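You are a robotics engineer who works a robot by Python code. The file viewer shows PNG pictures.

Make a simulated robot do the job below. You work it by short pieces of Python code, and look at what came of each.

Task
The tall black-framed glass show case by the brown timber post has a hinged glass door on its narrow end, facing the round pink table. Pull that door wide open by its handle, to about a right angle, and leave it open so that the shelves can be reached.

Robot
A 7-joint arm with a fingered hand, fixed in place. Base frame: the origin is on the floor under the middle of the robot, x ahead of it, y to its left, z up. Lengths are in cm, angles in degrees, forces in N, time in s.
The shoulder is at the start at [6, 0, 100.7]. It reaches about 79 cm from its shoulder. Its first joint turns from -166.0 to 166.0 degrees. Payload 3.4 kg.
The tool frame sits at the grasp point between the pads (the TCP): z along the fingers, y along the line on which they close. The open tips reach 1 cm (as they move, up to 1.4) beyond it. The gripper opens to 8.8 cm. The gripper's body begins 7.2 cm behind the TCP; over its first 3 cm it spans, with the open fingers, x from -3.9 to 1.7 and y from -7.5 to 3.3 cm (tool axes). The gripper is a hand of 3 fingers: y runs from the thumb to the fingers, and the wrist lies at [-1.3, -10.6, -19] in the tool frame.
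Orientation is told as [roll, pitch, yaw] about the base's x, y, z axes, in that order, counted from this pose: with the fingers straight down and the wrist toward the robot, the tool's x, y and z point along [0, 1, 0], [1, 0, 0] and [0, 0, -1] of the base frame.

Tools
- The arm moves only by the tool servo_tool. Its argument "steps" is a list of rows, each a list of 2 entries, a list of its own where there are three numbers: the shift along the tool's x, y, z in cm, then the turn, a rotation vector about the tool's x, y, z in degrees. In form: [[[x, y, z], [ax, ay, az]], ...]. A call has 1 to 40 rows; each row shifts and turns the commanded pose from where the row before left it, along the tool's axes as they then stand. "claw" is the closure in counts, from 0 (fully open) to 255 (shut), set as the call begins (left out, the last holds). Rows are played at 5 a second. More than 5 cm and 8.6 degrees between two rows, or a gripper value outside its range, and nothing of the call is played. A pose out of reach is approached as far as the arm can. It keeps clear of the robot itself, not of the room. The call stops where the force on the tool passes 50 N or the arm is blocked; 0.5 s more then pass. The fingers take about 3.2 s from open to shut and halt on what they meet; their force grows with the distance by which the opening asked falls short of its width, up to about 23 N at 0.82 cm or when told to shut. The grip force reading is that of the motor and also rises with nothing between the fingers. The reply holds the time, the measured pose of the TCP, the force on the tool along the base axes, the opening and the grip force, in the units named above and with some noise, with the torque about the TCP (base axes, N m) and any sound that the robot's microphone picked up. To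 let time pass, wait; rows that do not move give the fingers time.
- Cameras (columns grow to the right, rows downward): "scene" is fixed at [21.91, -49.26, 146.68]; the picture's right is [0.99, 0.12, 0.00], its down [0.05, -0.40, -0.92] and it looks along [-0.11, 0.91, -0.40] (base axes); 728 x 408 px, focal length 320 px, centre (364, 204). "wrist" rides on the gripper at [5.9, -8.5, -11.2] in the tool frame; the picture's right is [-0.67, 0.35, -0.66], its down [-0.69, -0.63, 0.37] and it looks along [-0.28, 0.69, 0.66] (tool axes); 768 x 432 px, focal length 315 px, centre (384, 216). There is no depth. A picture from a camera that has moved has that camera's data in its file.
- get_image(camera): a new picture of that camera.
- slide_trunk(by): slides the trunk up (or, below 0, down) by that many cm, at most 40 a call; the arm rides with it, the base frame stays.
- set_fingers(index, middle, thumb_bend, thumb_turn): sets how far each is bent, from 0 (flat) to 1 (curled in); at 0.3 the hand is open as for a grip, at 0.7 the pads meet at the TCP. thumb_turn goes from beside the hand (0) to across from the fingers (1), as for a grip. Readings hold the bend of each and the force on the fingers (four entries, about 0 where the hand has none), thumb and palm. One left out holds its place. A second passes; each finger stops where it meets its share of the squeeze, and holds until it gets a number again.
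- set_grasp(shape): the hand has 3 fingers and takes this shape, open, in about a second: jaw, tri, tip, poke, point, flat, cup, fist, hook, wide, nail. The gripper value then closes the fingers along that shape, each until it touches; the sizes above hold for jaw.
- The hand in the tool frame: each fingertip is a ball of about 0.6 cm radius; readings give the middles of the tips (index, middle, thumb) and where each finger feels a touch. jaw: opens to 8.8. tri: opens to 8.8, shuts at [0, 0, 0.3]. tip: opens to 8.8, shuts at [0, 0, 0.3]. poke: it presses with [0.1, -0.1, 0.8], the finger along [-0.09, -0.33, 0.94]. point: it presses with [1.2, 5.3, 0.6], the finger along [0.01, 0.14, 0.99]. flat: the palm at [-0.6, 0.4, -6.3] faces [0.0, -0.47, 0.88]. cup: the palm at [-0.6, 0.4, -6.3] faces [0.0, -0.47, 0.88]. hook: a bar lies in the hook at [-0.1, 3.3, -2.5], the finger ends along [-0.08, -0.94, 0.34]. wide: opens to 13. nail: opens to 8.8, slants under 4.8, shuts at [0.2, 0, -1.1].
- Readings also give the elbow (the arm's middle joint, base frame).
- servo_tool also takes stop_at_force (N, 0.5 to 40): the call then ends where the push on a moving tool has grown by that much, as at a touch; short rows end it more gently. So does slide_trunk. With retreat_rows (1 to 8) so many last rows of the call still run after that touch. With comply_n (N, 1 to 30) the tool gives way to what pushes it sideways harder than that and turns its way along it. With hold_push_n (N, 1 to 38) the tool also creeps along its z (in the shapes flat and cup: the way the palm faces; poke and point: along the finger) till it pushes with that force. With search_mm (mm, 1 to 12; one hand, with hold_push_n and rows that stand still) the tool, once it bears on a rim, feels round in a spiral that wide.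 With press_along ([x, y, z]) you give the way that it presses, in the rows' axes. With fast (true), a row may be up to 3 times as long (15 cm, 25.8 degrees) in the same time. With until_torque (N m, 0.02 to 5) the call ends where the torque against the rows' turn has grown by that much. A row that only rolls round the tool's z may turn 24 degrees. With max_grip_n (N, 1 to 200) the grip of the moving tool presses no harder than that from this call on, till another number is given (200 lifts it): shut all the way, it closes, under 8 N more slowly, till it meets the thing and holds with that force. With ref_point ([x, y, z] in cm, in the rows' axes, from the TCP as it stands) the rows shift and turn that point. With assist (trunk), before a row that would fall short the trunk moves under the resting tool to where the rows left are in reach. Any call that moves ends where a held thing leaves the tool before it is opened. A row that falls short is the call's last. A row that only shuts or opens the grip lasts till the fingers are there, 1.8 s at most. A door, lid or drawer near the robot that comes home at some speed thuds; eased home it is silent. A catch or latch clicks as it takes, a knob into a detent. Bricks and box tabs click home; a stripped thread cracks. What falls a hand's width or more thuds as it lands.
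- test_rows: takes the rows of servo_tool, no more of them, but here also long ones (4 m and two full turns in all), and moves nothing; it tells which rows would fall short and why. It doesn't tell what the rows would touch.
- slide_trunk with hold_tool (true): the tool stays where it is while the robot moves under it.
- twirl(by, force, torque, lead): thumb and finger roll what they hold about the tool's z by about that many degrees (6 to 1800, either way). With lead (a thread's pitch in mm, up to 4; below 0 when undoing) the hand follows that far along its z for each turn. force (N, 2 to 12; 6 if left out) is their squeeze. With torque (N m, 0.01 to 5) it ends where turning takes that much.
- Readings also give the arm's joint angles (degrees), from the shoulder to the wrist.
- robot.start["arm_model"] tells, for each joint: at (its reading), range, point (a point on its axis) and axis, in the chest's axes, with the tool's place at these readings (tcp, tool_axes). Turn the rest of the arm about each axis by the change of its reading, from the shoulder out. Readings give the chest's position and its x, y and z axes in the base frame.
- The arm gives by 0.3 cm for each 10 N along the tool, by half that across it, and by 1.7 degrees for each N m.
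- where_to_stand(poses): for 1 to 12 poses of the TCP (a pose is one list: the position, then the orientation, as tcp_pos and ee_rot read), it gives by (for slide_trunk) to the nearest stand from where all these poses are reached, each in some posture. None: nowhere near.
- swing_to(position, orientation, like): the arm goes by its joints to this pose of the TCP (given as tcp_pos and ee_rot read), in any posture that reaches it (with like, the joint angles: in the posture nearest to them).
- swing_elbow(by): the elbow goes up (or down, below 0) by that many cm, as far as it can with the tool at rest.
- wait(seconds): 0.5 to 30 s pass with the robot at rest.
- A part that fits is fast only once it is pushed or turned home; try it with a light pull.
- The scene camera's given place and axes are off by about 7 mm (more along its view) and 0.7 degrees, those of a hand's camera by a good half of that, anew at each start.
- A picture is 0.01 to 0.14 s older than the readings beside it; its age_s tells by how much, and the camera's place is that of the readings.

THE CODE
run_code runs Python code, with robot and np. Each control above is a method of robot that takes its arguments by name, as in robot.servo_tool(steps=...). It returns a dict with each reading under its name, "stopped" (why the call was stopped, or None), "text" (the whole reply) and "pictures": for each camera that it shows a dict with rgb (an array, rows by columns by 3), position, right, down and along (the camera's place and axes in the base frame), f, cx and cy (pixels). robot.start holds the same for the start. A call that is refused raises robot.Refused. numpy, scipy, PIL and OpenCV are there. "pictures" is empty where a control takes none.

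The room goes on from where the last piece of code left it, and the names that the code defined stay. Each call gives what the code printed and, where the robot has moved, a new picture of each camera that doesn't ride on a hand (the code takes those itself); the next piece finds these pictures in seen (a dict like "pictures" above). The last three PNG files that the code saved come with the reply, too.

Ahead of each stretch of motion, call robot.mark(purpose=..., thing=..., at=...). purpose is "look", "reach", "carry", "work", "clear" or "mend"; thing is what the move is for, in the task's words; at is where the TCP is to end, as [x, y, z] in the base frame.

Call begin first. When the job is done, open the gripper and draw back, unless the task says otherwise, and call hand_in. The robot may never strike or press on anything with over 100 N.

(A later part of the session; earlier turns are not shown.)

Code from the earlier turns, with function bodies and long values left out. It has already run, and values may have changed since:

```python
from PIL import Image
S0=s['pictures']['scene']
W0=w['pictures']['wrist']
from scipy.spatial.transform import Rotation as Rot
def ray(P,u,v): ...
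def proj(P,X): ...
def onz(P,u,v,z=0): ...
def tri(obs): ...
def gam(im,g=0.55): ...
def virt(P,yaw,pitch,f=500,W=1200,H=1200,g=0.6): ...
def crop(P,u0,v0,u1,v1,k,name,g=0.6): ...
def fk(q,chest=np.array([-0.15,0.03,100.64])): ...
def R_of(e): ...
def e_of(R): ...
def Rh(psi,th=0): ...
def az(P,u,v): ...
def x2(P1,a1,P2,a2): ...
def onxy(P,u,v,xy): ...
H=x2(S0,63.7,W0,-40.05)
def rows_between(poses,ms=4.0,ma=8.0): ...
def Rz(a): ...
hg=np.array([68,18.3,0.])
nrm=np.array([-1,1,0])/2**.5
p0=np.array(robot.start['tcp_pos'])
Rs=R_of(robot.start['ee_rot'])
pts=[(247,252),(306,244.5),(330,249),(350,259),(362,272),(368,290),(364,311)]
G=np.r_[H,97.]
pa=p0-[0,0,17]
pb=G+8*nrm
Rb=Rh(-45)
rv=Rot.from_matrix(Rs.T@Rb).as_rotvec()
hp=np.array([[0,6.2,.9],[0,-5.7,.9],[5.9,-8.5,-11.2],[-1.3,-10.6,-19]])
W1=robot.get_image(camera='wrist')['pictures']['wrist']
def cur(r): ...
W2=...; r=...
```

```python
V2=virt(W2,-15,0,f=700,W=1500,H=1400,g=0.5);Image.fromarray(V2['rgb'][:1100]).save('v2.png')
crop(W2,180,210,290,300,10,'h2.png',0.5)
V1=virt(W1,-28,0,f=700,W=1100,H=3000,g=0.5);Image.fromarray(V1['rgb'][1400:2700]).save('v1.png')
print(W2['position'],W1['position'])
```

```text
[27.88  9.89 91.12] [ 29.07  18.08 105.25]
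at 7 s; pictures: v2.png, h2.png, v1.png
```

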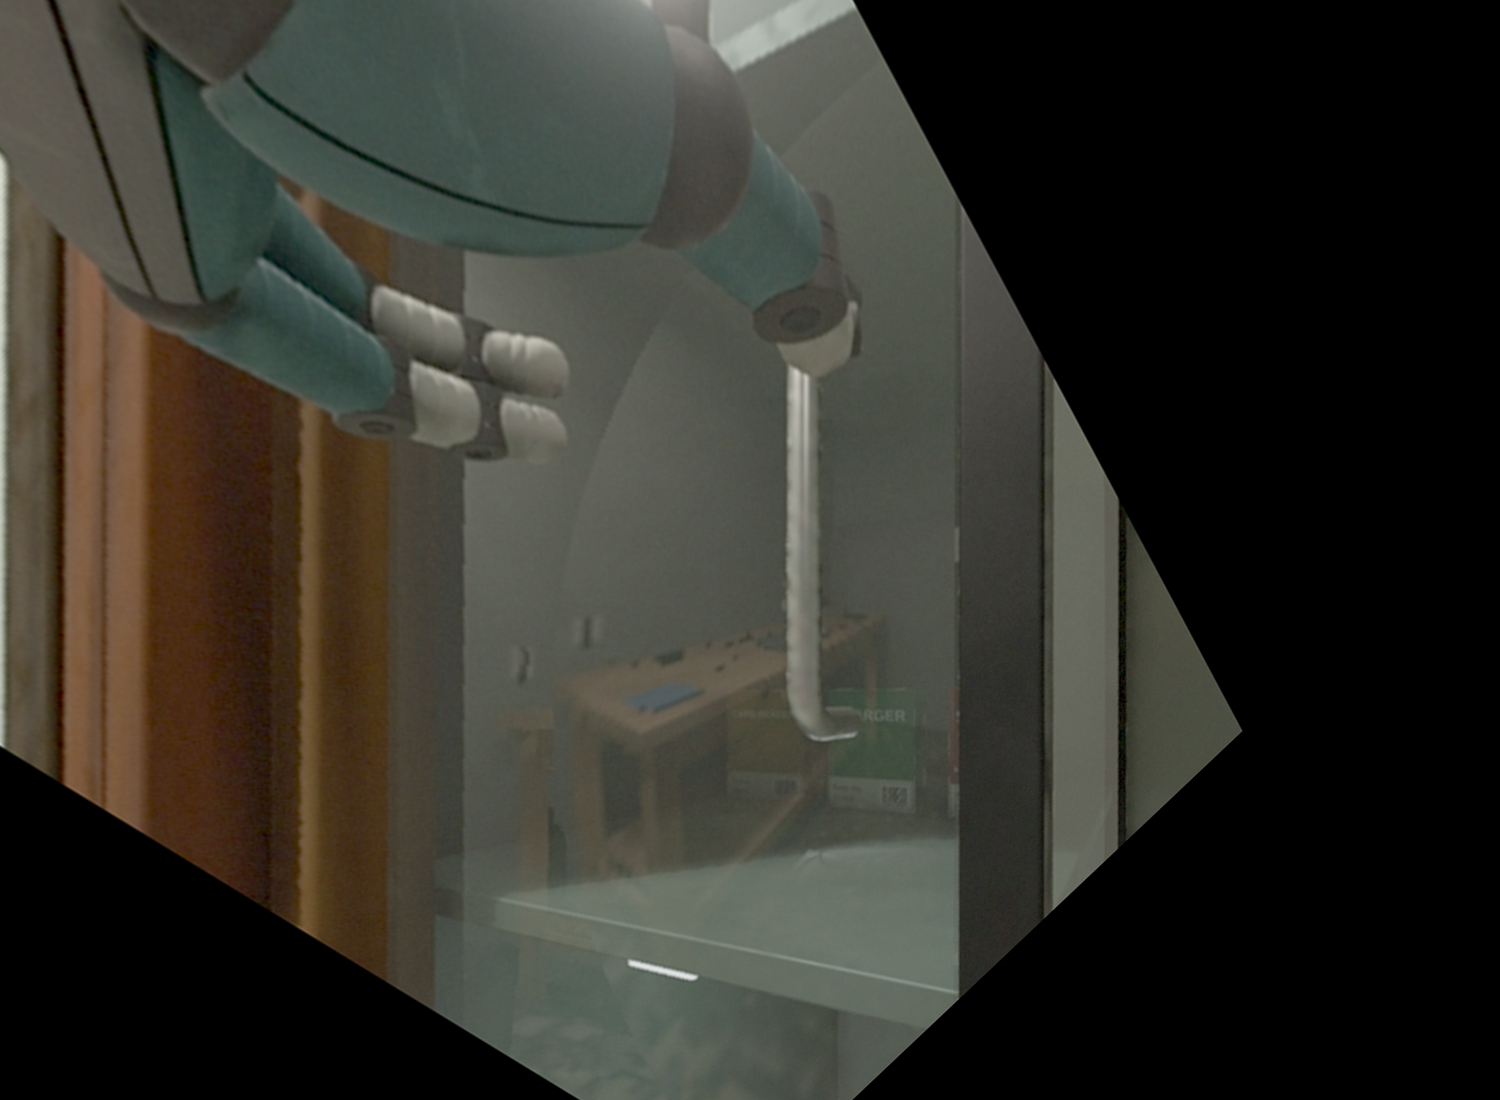

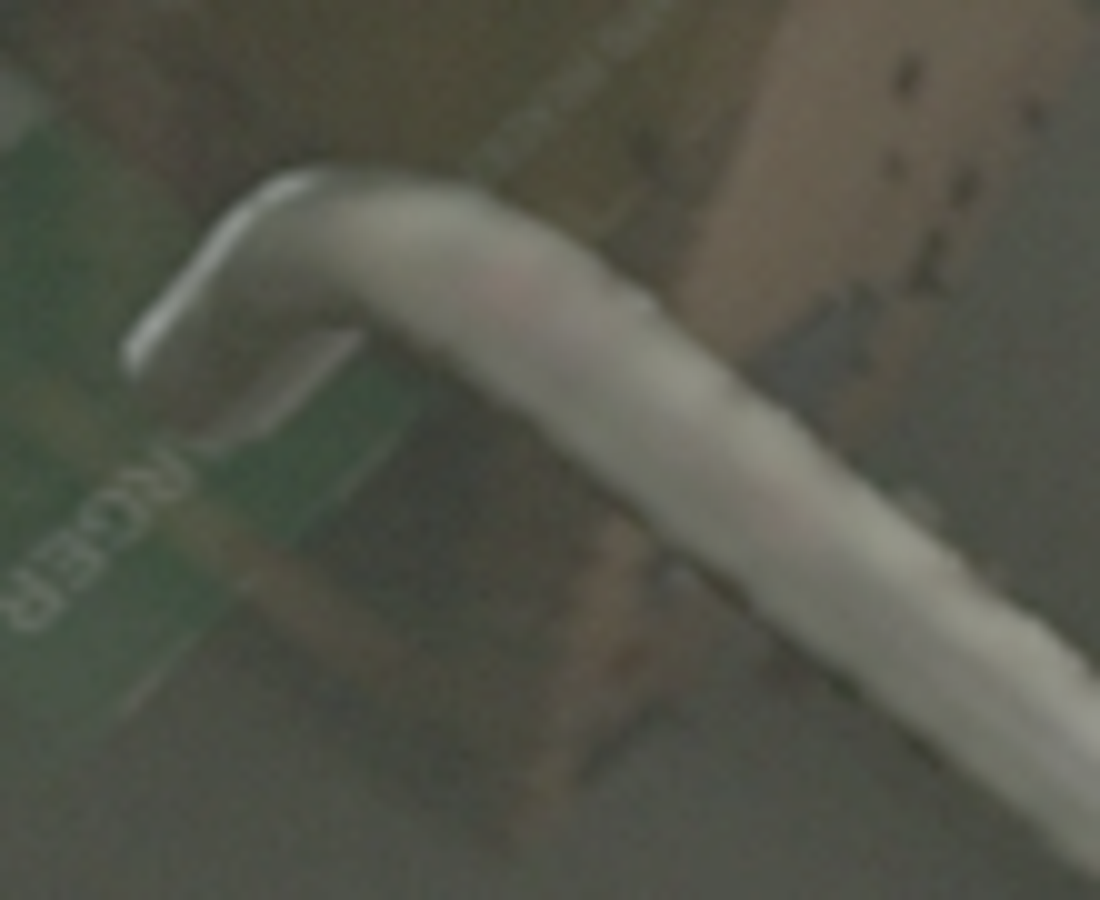

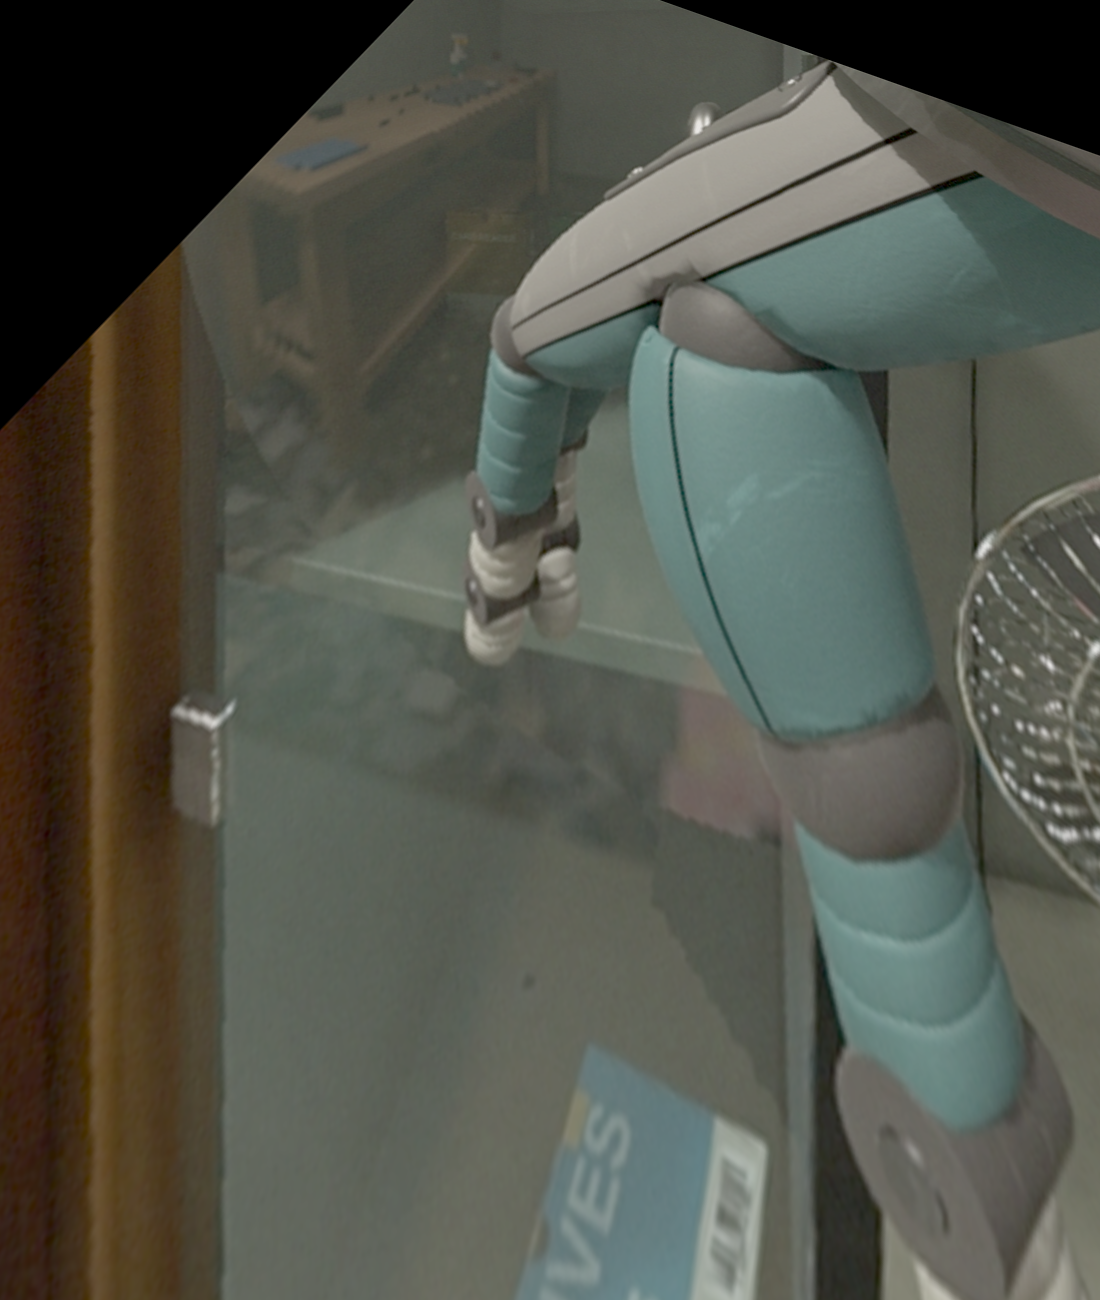

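```python
S2=seen['scene']
from PIL import ImageDraw
def cropm(P,u0,v0,u1,v1,k,name,pts,g=0.6):
    im=Image.fromarray(gam(P['rgb'],g)).crop((u0,v0,u1,v1)).resize(((u1-u0)*k,(v1-v0)*k),Image.BICUBIC);d=ImageDraw.Draw(im)
    for X in pts:
        u,v=(proj(P,X)-[u0,v0])*k;d.ellipse([u-3,v-3,u+3,v+3],fill='red')
    im.save(name)
p2,R2=cur(r);tips=[p2+R2@np.array(t) for t in r['fingertips']]
cropm(S2,430,270,540,370,10,'s2.png',tips)
cropm(W2,320,190,480,400,6,'w2c.png',tips,0.5)
crop(W2,540,320,660,432,8,'w2h.png',0.5)
print(az(V2,803,650),az(V2,803,400),az(V1,701,1530),x2(W2,az(V2,803,520),W0,-40.05),x2(W2,az(V2,803,520),S0,63.7))
```

```text
-19.32984779231462 -19.32984779231462 -40.17299178048061 [46.50341196  3.35728039] [47.70650413  2.93525977]
at 7 s; pictures: s2.png, w2c.png, w2h.png
```

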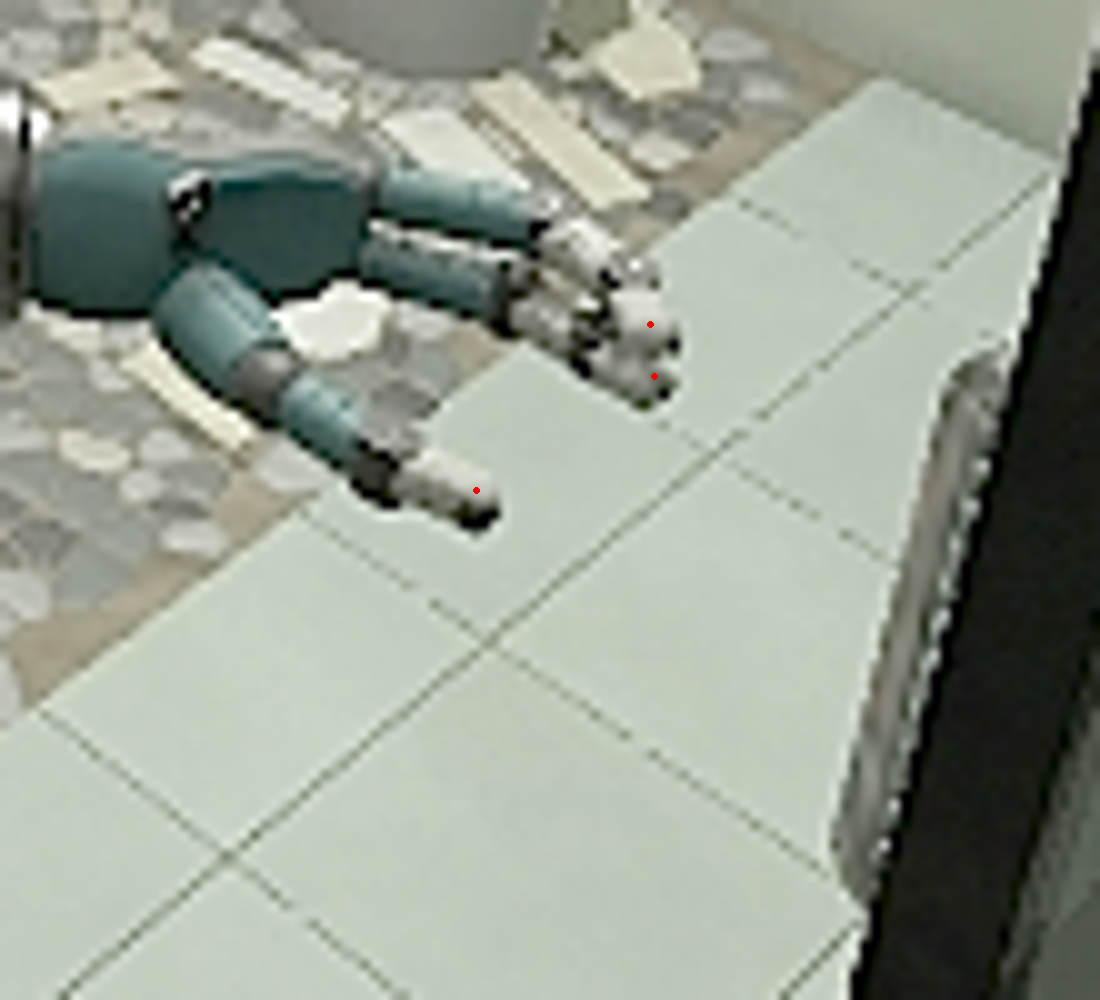

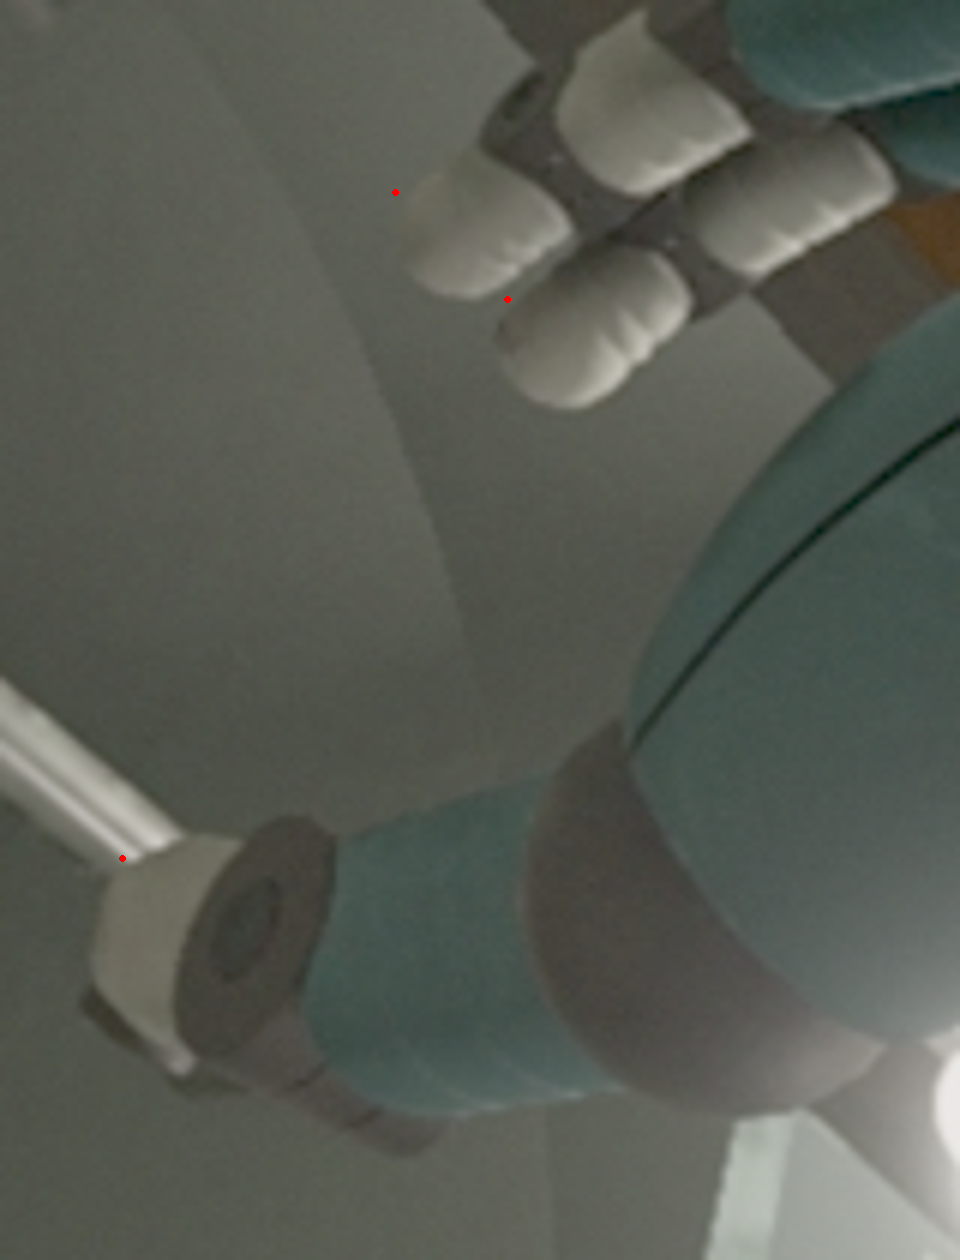

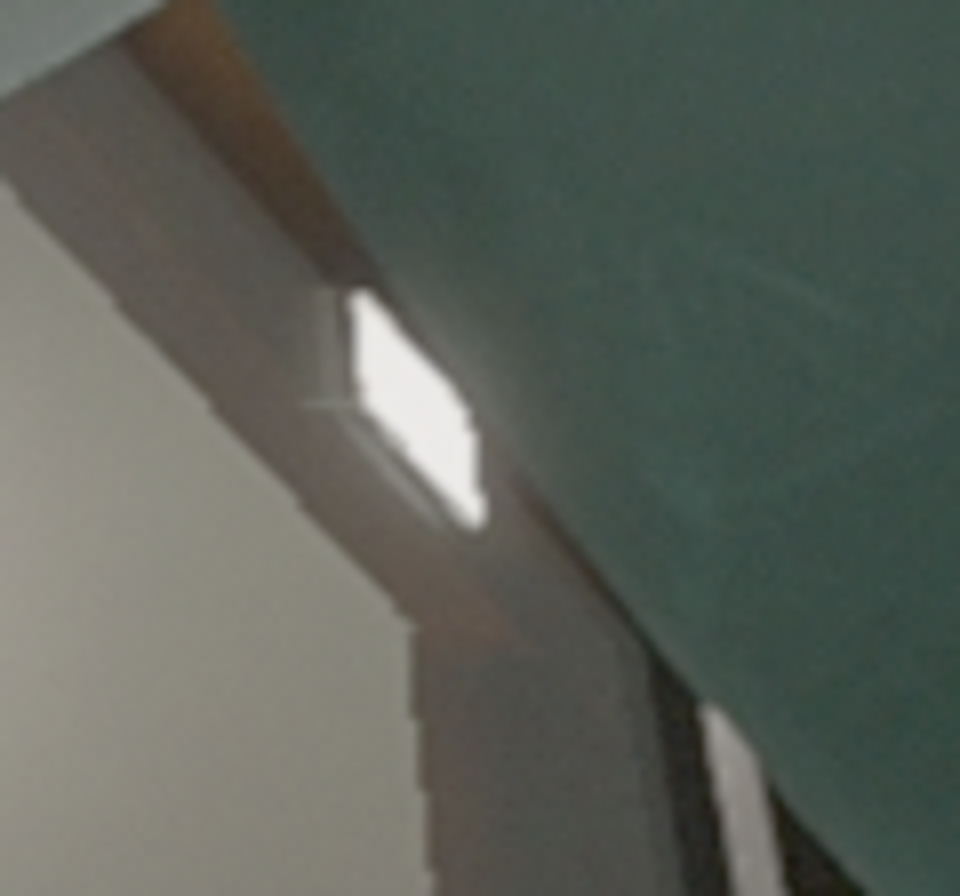

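```python
from scipy.optimize import least_squares
def v2o(V,P,u,v): return proj(P,P['position']+ray(V,u,v)*30)+0.5
def corr(P,c):
    B=np.c_[P['right'],P['down'],P['along']];B2=B@Rot.from_rotvec(np.radians(c[3:])).as_matrix()
    return dict(P,position=P['position']+B@c[:3],right=B2[:,0],down=B2[:,1],along=B2[:,2])
tips0=[np.array([37.62,12.15,110.0])+Rs@np.array(t) for t in robot.start['fingertips']]
C=dict(W0=W0,W1=W1,W2=W2,S=S0)
known=[('W2',tips[0],(320+458/6,190+240/6),2),('W2',tips[1],(320+563/6,190+345/6),2),('W2',tips[2],(320+178/6,190+945/6),4),
 ('W0',tips0[0],(408,208.5),2),('W0',tips0[1],(423.5,226),2),('W0',tips0[2],(333,395),4),
 ('S',tips[0],(495,307.8),.8),('S',tips[1],(494.8,302.6),.8),('S',tips[2],(477.5,320),.8)]
points={'hl':([67,17,75],[('W0',(294.3,185.2)),('W1',v2o(V1,W1,216,2122)),('S',(560.3,361.7))]),
 'hlb':([67,17,70],[('W0',(260+272/12,155+498/12)),('W1',v2o(V1,W1,215,2226)),('S',(555.3,373.5))]),
 'hu':([67,17,145],[('W2',(540+360/8,320+403/8)),('S',(480+533/3,221/3))]),
 'hut':([67,17,150],[('W2',(540+480/8,320+527/8)),('S',(480+562/3,128/3))]),
 'shelf':([70,15,82],[('W2',v2o(V2,W2,500,898)),('W1',v2o(V1,W1,296,1961))]),
 'htop':([48,2,104],[('W1',v2o(V1,W1,703,1513)),('S',(528.3,307.3))])}
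floor={'fa':([64,23],[('W0',(167.5,272.5)),('W1',(178.5,259.5))]),'fb':([42,1],[('W0',(170.5,377.5)),('W1',(182.5,376.5))])}
lines={'bar':([47.5,2.5],[('W2',v2o(V2,W2,803,650)),('W2',v2o(V2,W2,803,400)),('W0',(400,289.2)),('W0',(430,279.7)),('W1',v2o(V1,W1,701,1530)),('S',(527,310)),('S',(516.5,353))]),
 'fl':([46,-2],[('W2',v2o(V2,W2,959,900)),('W2',v2o(V2,W2,961,300)),('W0',(362,332)),('W1',v2o(V1,W1,815,2500))])}
def unpack(x):
    cams={k:corr(P,x[6:12] if k=='S' else x[:6]) for k,P in C.items()};i=12;o={}
    for k in points:o[k]=x[i:i+3];i+=3
    for k in list(floor)+list(lines):o[k]=x[i:i+2];i+=2
    return cams,o
def res(x):
    cams,o=unpack(x);e=list(x[:12]/np.array([.35]*3+[.35]*3+[.5,.5,.9]+[.6]*3))
    for c,X,uv,s in known:e+=list((proj(cams[c],X)-uv)/s)
    for k,(_,ob) in points.items():
        for c,uv in ob:e+=list((proj(cams[c],o[k])-uv)/(2.5 if k in('htop','shelf') else 1.2))
    for k,(_,ob) in floor.items():
        for c,uv in ob:e+=list((proj(cams[c],np.r_[o[k],0])-uv)/1.2)
    for k,(_,ob) in lines.items():
        for c,uv in ob:
            d=o[k]-cams[c]['position'][:2];n=np.array([-d[1],d[0],0])/np.linalg.norm(d);e.append(ray(cams[c],*uv)@n*315/1.3)
    for k in('hlb','hu','hut'):e+=list((o[k][:2]-o['hl'][:2])/.1)
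    return np.array(e)
x0=np.concatenate([np.zeros(12)]+[np.array(v[0],float) for D in(points,floor,lines) for v in D.values()])
so=least_squares(res,x0);cams,o=unpack(so.x);cw=so.x[:6];cs=so.x[6:12]
print(so.x[:12].round(2),{k:v.round(2) for k,v in o.items()});print(so.fun.round(1))
al=np.array([1,1])/2**.5
for k,v in o.items():print(k,'along',round(v[:2]@al,2),'n',round(v[:2]@nrm[:2],2))
def onal(P,uv,a):
    d=ray(P,*uv);return P['position']+d*(a-P['position'][:2]@al)/(d[:2]@al)
def onn(P,uv,a):
    d=ray(P,*uv);return P['position']+d*(a-P['position']@nrm)/(d@nrm)
f_=onal(cams['W2'],v2o(V2,W2,848,722),o['bar']@al);print('foot',f_,f_@nrm)
for u in (959,1042,388,436,465):print(u,onn(cams['W2'],v2o(V2,W2,u,700),f_@nrm)[:2]@al)
for u in (172,216):print(u,onn(cams['W1'],v2o(V1,W1,u,2150),o['hl']@nrm)[:2]@al)
a_=onz(cams['W2'],*v2o(V2,W2,500,898),o['shelf'][2]);b_=onz(cams['W2'],*v2o(V2,W2,958,993),o['shelf'][2]);print(a_,b_,np.degrees(np.arctan2(*(a_-b_)[1::-1])))
```

```text
[-0.49 -0.34  0.5  -0.12 -0.16 -0.12 -0.05 -0.01 -0.04  0.2   0.2   0.23] {'hl': array([66.05, 16.84, 75.1 ]), 'hlb': array([66.03, 16.85, 70.29]), 'hu': array([ 66.07,  16.82, 145.03]), 'hut': array([ 66.03,  16.86, 149.91]), 'shelf': array([68.59, 12.89, 80.05]), 'htop': array([ 47.88,   2.8 , 104.2 ]), 'fa': array([64.13, 23.63]), 'fb': array([41.75,  1.23]), 'bar': array([47.78,  2.97]), 'fl': array([47.39, -1.95])}
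[-1.4 -1.   1.4 -0.3 -0.5 -0.3 -0.1 -0.  -0.   0.3  0.3  0.4 -0.3 -1.
  0.6 -0.6  0.5 -0.5 -0.2  0.9 -0.9  0.6 -0.  -0.4 -0.2  0.5 -0.4  0.4
 -0.3 -0.4 -0.   0.5 -0.2  0.   0.2 -0.7 -0.4  0.2  0.2 -0.2  0.6  0.2
  0.5 -0.1 -0.   0.2 -0.1  0.1  0.3  0.1 -0.   0.  -0.  -0.  -0.1  0.3
  0.6 -1.1  0.1  0.2 -0.1 -0.2 -0.   0.2  0.  -0.2 -0.1  0.  -0.3 -0.1
  0.4  0.2 -0.1  0.2 -0.2  0.8 -0.8 -0.2  0.1  0.2 -0.2 -0.2  0.2]
hl along 58.61 n -34.8
hlb along 58.61 n -34.78
hu along 58.61 n -34.82
hut along 58.61 n -34.77
shelf along 57.61 n -39.39
htop along 35.84 n -31.87
fa along 62.06 n -28.64
fb along 30.39 n -28.65
bar along 35.88 n -31.69
fl along 32.13 n -34.89
foot [50.263881    0.48066805 90.01181145] -35.20204746880954
959 32.2259464945346
1042 29.841951714502883
388 61.092125837641035
436 57.26857441903052
465 55.14825226668553
172 61.185973596529124
216 58.577825193647115
[68.58154618 12.89885572 80.0535391 ] [51.1728984  -4.24695348 80.0535391 ] 44.56418789528652
at 7 s; pictures: none, as the robot has not moved
```

```python
B0=np.r_[o['bar'],97.];al3=np.r_[al,0]
hg=60.8*al3-35.3*nrm
G=B0-0.9*nrm
robot.mark(purpose='reach',thing='handle of the glass door',at=G.round(1).tolist())
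r=robot.servo_tool(steps=rows_between([cur(r),(G+2.4*nrm,Rb)],2,7)+rows_between([(G+2.4*nrm,Rb),(G,Rb)],0.9,7),claw=150);print(r['text'])
W3=corr(robot.get_image(camera='wrist')['pictures']['wrist'],cw)
p3,R3=cur(r);tips=[p3+R3@np.array(t) for t in r['fingertips']]
cropm(W3,0,0,768,432,2,'w3.png',tips+[B0+[0,0,z] for z in range(-7,8,2)]+[f_])
```

```text
t: 9.1
tcp_pos: [48.43, 2.14, 96.89]
ee_rot: [-90.2, 0.0, 44.7]
ft_force: [0.9, 0.3, 0.5]
moment: [0.03, -0.03, 0.03]
grip_width: 3.51
finger_force: 0.0
shape: jaw
bend: [0.54, 0.54, 0.55, 1.0]
finger forces: [0.1, 0.1, 0.0, 0.0, 0.0, 0.0]
fingertips: [[0.5, 2.4, 0.46], [-0.9, 2.38, 0.33], [-0.03, -2.45, 0.29]]
joint angles: [-6.5, -20.4, 12.3, 138.9, -132.6, 36.8, 53.5]
elbow: [0.21, -0.33, 110.2]
joints allow a turn about the tool's z of: [120.0, -10.0]
trunk travel left (down, up): [-32.0, 27.0]
chest position: [0.01, 0.14, 84.74]
chest axes: [[1.0, 0.0, 0.0007], [0.0, 1.0, -0.0006], [-0.0007, 0.0006, 1.0]]
at 9 s; pictures: scene, w3.png
```

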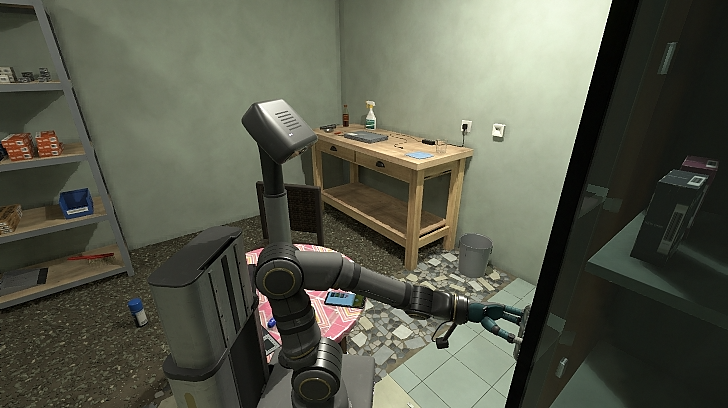

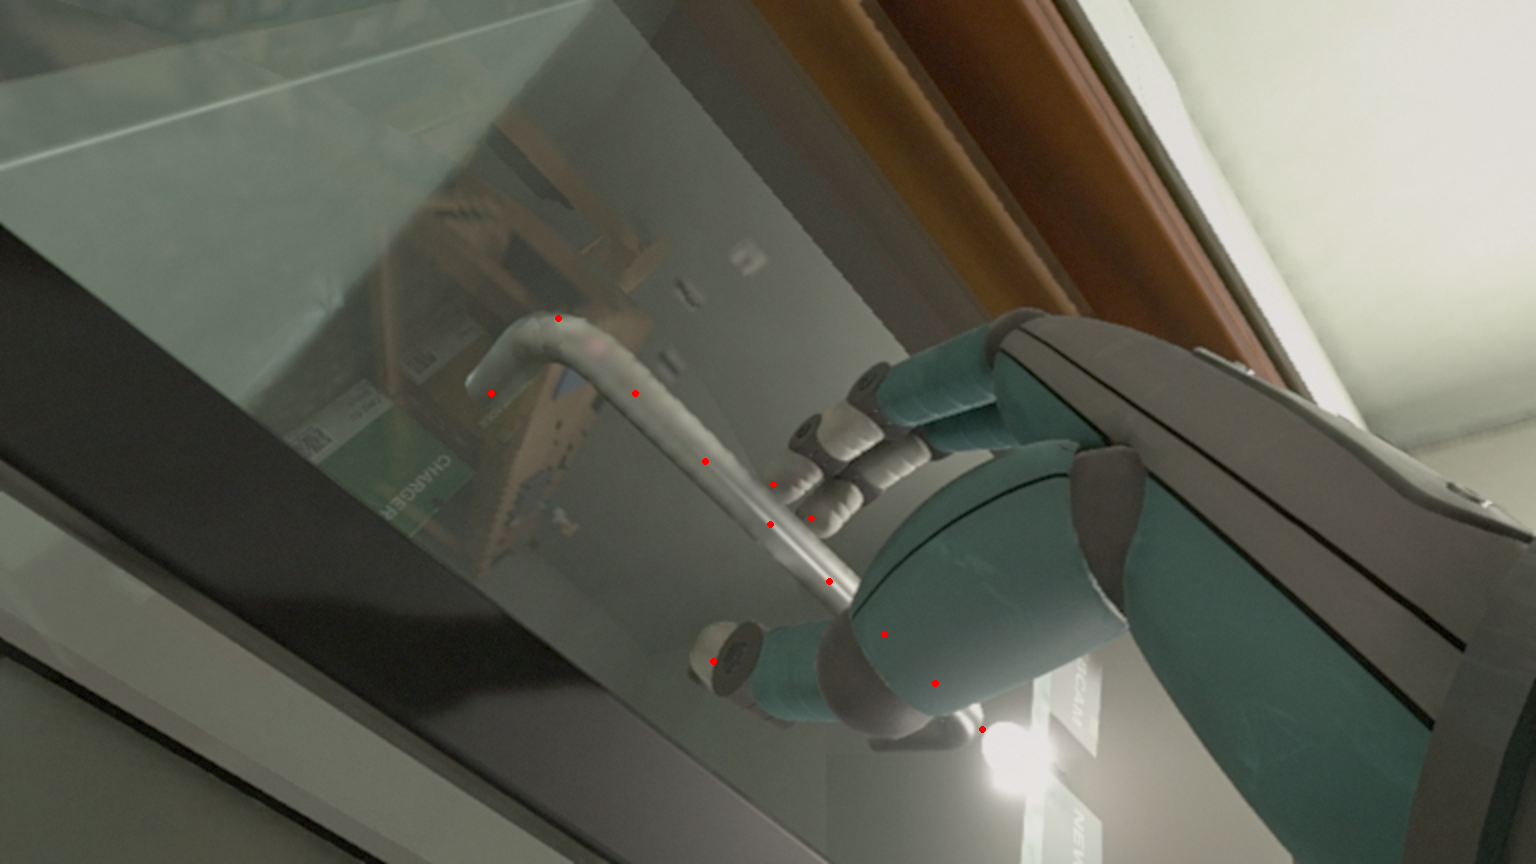

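```python
Z=[[0,0,0],[0,0,0]]
r=robot.servo_tool(steps=[Z],claw=255,max_grip_n=15);print(r['text'])
W4=corr(robot.get_image(camera='wrist')['pictures']['wrist'],cw)
p4,R4=cur(r);tips=[p4+R4@np.array(t) for t in r['fingertips']]
cropm(W4,200,130,520,400,4,'w4.png',tips+[B0+[0,0,z] for z in range(-7,8,2)]+[f_])
print(R4.T@(B0-p4))
```

```text
t: 11.0
tcp_pos: [48.6, 1.98, 97.19]
ee_rot: [-90.2, -0.1, 44.7]
ft_force: [2.4, -0.9, 2.0]
mean force: [0.34, 0.04, 0.08]
moment: [0.07, -0.06, -0.03]
grip_width: 0.0
finger_force: 14.8
shape: jaw
bend: [0.69, 0.72, 0.71, 1.0]
finger forces: [13.7, 0.0, 0.0, 0.0, 13.4, 0.0]
fingertips: [[0.81, 0.27, 0.41], [-0.81, 0.11, 0.08], [0.01, -0.4, 0.15]]
touch: [[0.86, 0.39, -1.02], -, [0.01, -0.45, -0.8]]
joint angles: [-6.5, -20.3, 12.1, 138.8, -132.8, 36.8, 53.7]
elbow: [-0.05, 0.0, 110.42]
joints allow a turn about the tool's z of: [120.0, -10.0]
trunk travel left (down, up): [-32.0, 27.0]
chest position: [0.03, 0.13, 84.74]
chest axes: [[1.0, -0.0001, 0.0005], [0.0001, 1.0, -0.0004], [-0.0005, 0.0004, 1.0]]
[ 0.18572844  0.10933122 -1.27878718]
at 11 s; pictures: scene, w4.png
```

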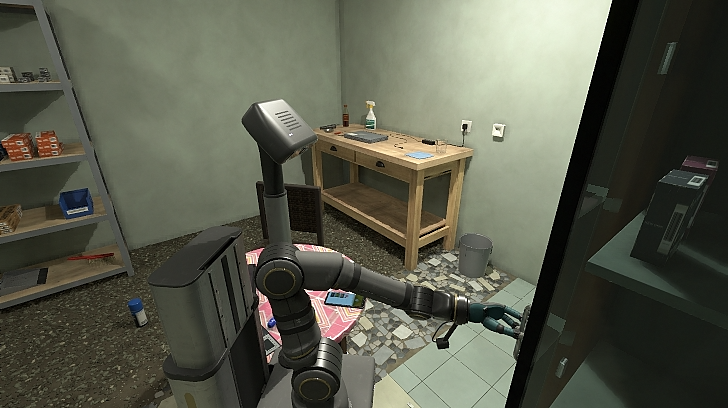

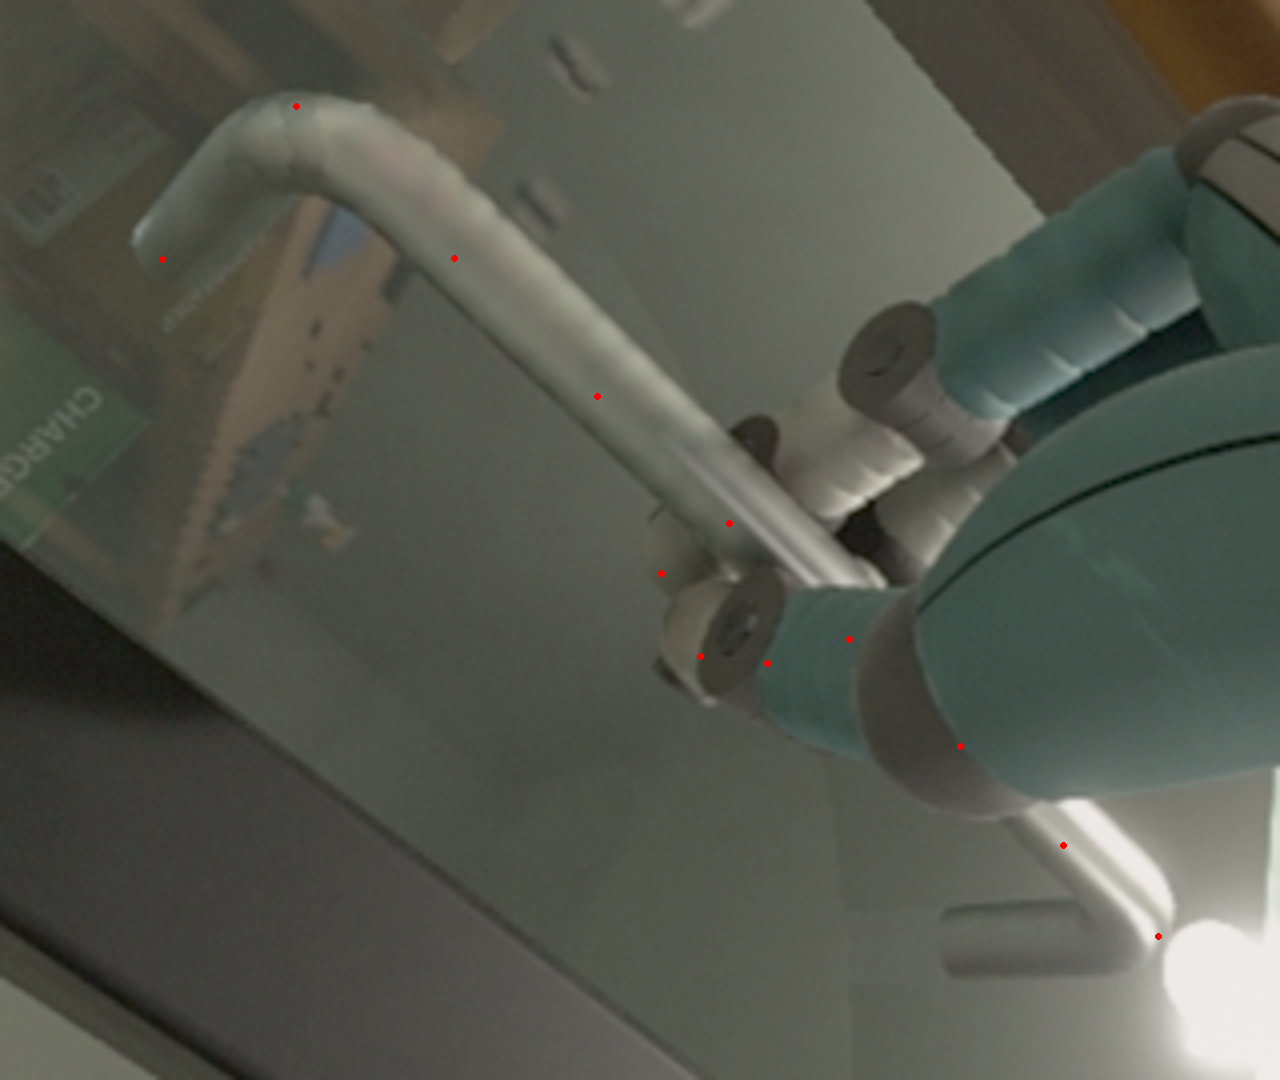

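```python
bt=np.array([0.1,0.08,-1.2])
def arc(a,psi):
    R=Rh(psi);return hg+Rz(-a)@(B0-hg)-R@bt,R
for pe in(-54,-57,-60):
    t=robot.test_rows(steps=rows_between([arc(a,-45.2+(pe+45.2)*a/90) for a in range(0,91,3)]));print(pe,t['text'])
pe=-54
psi=lambda a:-45.2+(pe+45.2)*a/90
A=[0,.7,1.6,2.8,4.3,6.2,8.5,11,14,17,20,23,26,28.5,30]
rows=rows_between([arc(a,psi(a)) for a in A])
if 'every row' in robot.test_rows(steps=rows)['text']:
    robot.mark(purpose='work',thing='glass door, pulled open by its handle',at=arc(90,pe)[0].round(1).tolist())
    r=robot.servo_tool(steps=rows);print(r['text'],arc(30,psi(30))[0])
    def look(a,name):
        W=corr(robot.get_image(camera='wrist')['pictures']['wrist'],cw)
        E=32.4*al3-35.2*nrm
        cropm(W,0,0,768,432,2,name,[hg+Rz(-a)@(X-hg) for X in [B0+[0,0,z] for z in range(-7,8,2)]+[f_,f_+[0,0,14]]+[E+[0,0,z] for z in range(85,110,3)]]);return W
    W5=look(30,'w5.png')
```

```text
-54 every row is in reach
fingertips at the last pose, as now bent (base frame): [[53.8, 37.3, 96.3], [53.6, 37.4, 98.0], [53.1, 37.0, 97.1]]
-57 every row is in reach
fingertips at the last pose, as now bent (base frame): [[53.8, 37.2, 96.3], [53.5, 37.4, 98.0], [53.1, 37.0, 97.1]]
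-60 would fall short: row 30 (row 30: the arm is stretched; short by 0.4 cm and 0.0 degrees; the last pose is in reach with the trunk moved by 5.0 cm; with assist the robot looks for a place from which the rows are in reach)
fingertips at the last pose, as now bent (base frame): [[53.7, 37.2, 96.3], [53.5, 37.4, 98.0], [53.0, 37.0, 97.1]]
t: 14.3
tcp_pos: [43.77, 14.2, 97.07]
ee_rot: [-90.0, 0.1, 41.8]
ft_force: [5.6, -1.0, 0.1]
moment: [0.02, -0.1, -0.05]
grip_width: 0.0
finger_force: 14.8
shape: jaw
bend: [0.68, 0.72, 0.71, 1.0]
finger forces: [14.3, 0.0, 0.1, 0.0, 12.3, 0.1]
fingertips: [[0.4, 0.38, 0.36], [-0.97, 0.08, 0.02], [0.05, -0.36, 0.14]]
touch: [[0.49, 0.55, -0.98], -, [-0.02, -0.35, -0.63]]
joint angles: [-14.2, -12.5, 33.8, 130.2, -101.2, 59.7, 34.7]
elbow: [2.93, 1.18, 110.77]
joints allow a turn about the tool's z of: [70.0, -190.0]
trunk travel left (down, up): [-32.0, 27.0]
chest position: [0.08, 0.06, 84.61]
chest axes: [[1.0, 0.0, -0.0001], [0.0, 1.0, -0.0007], [0.0001, 0.0007, 1.0]] [43.69023464 14.12402788 97.1       ]
at 14 s; pictures: scene, w5.png
```

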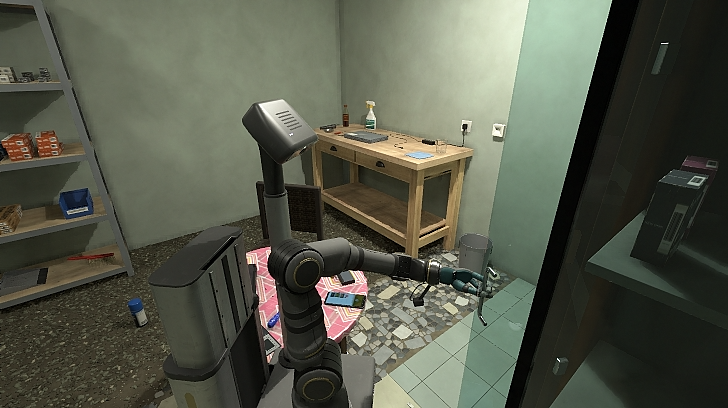

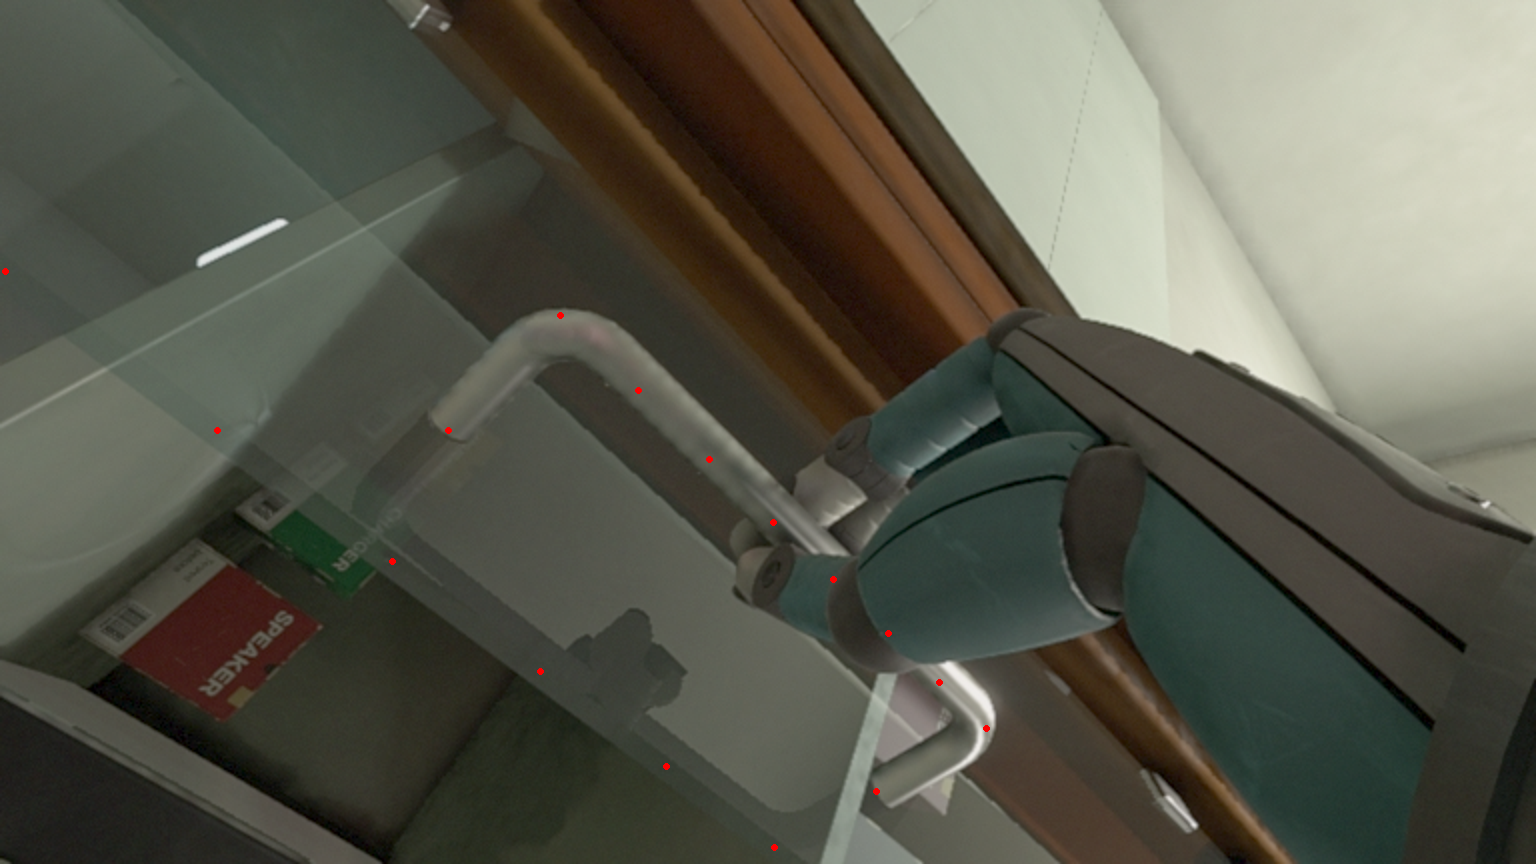

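```python
last=arc(30,psi(30))
hg=60.8*al3-35.6*nrm
pe=-56
A=[31.5,34,37,40.5,44,47.5,51,54.5,58,61,63.5,65]
poses=[last]+[arc(a,psi(a)) for a in A];last=poses[-1]
r=robot.servo_tool(steps=rows_between(poses));print(r['text'],last[0])
W6=look(65,'w6.png')
```

```text
t: 17.2
tcp_pos: [46.75, 28.92, 97.02]
ee_rot: [-90.0, 0.1, 36.9]
ft_force: [5.7, -5.6, 0.0]
moment: [0.03, -0.09, -0.06]
grip_width: 0.0
finger_force: 14.8
shape: jaw
bend: [0.69, 0.72, 0.72, 1.0]
finger forces: [11.7, 0.1, 0.0, 0.1, 12.3, 0.1]
fingertips: [[0.43, 0.24, 0.44], [-0.97, 0.08, 0.02], [-0.07, -0.42, 0.09]]
touch: [[0.59, 0.41, -1.16], -, [-0.01, -0.24, -0.65]]
joint angles: [-30.0, 27.5, 39.9, 90.5, -108.6, 89.6, 21.2]
elbow: [17.52, 8.84, 106.27]
joints allow a turn about the tool's z of: [110.0, -80.0]
trunk travel left (down, up): [-32.0, 27.0]
chest position: [0.1, 0.04, 84.61]
chest axes: [[1.0, -0.0001, -0.0004], [0.0001, 1.0, -0.0005], [0.0004, 0.0005, 1.0]] [46.74600454 29.01138978 97.1       ]
at 17 s; pictures: scene, w6.png
```

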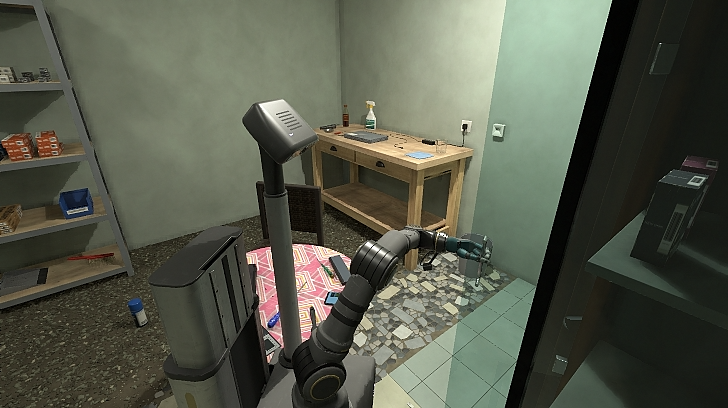

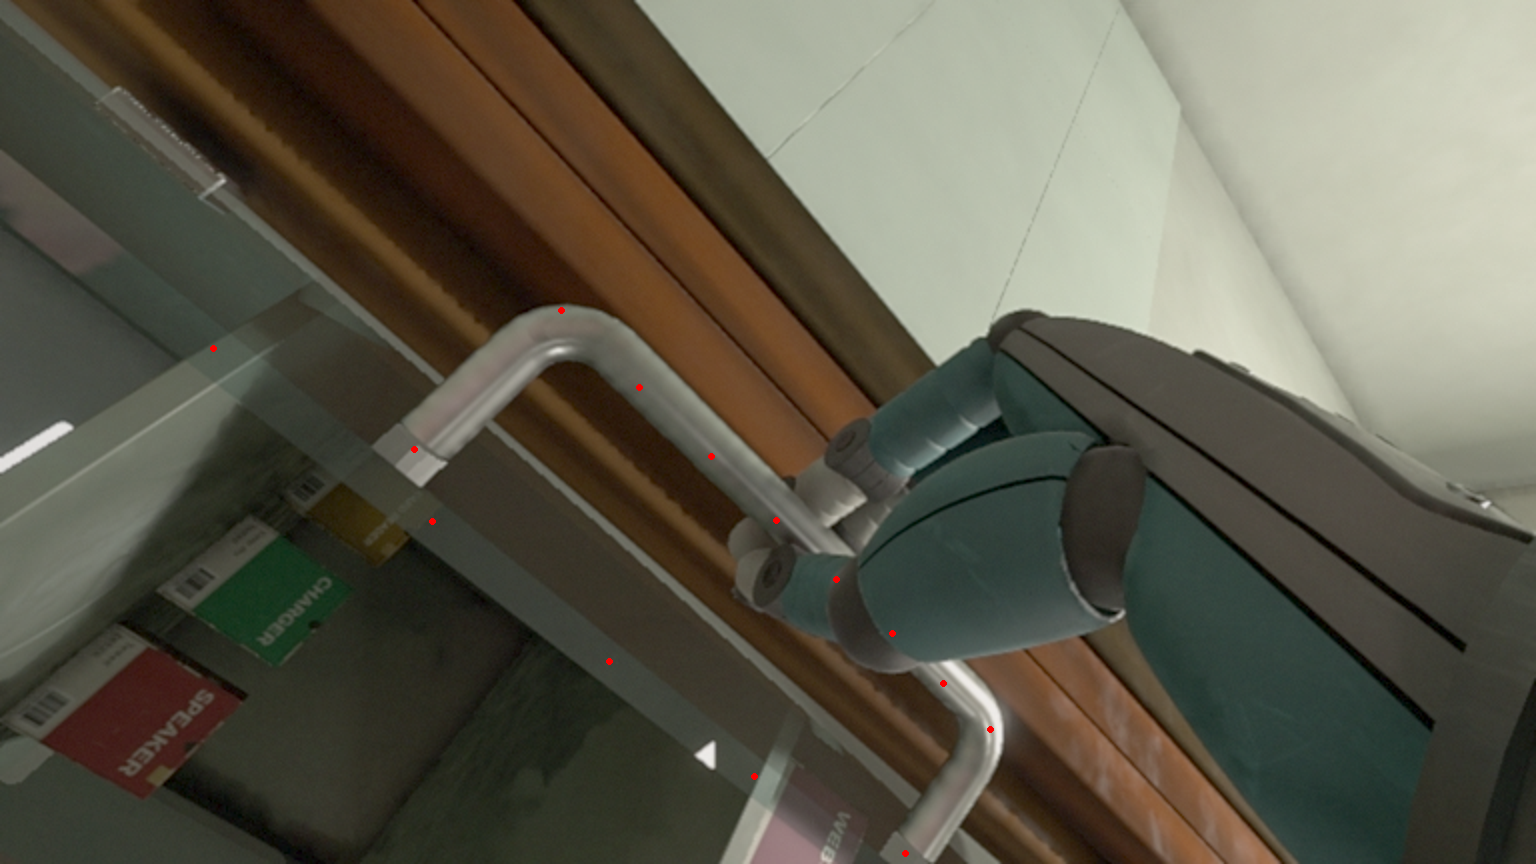

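```python
def arc2(a):
    p,R=arc(a,psi(a));d=hg-p;d[2]=0;return p+d/np.linalg.norm(d)*0.25*min(1,(a-65)/10),R
A=[66.5,69,72,75,78,81,83.5,85.5,87,88.2,89,89.5]
poses=[last]+[arc2(a) for a in A];last=poses[-1]
rows=rows_between(poses);t=robot.test_rows(steps=rows)['text'];print(t)
if 'every row' in t:
    r=robot.servo_tool(steps=rows);print(r['text'],last[0])
    W7=look(89.5,'w7.png')
```

```text
every row is in reach
fingertips at the last pose, as now bent (base frame): [[54.2, 36.9, 96.6], [53.8, 37.1, 98.0], [53.5, 36.8, 97.2]]
t: 20.1
tcp_pos: [53.58, 36.67, 97.12]
ee_rot: [-89.6, 0.1, 34.1]
ft_force: [-11.9, -14.8, -2.9]
moment: [-0.02, -0.05, 0.28]
grip_width: 0.0
finger_force: 14.9
shape: jaw
bend: [0.72, 0.73, 0.68, 1.0]
finger forces: [2.0, 0.0, 0.0, 0.1, 24.3, 0.0]
fingertips: [[0.39, -0.23, 0.09], [-0.92, 0.04, -0.01], [0.0, -1.17, 0.21]]
touch: [[0.48, -0.34, -1.18], -, [0.14, -1.09, -0.83]]
joint angles: [-47.3, 57.7, 32.5, 38.4, -116.8, 85.7, 1.4]
elbow: [20.58, 18.83, 96.2]
joints allow a turn about the tool's z of: [50.0, -10.0]
trunk travel left (down, up): [-32.0, 27.0]
chest position: [-0.14, 0.05, 84.67]
chest axes: [[1.0, 0.0, 0.0015], [0.0, 1.0, 0.0004], [-0.0015, -0.0004, 1.0]] [53.89017814 36.83598644 97.1       ]
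at 20 s; pictures: scene, w7.png
```

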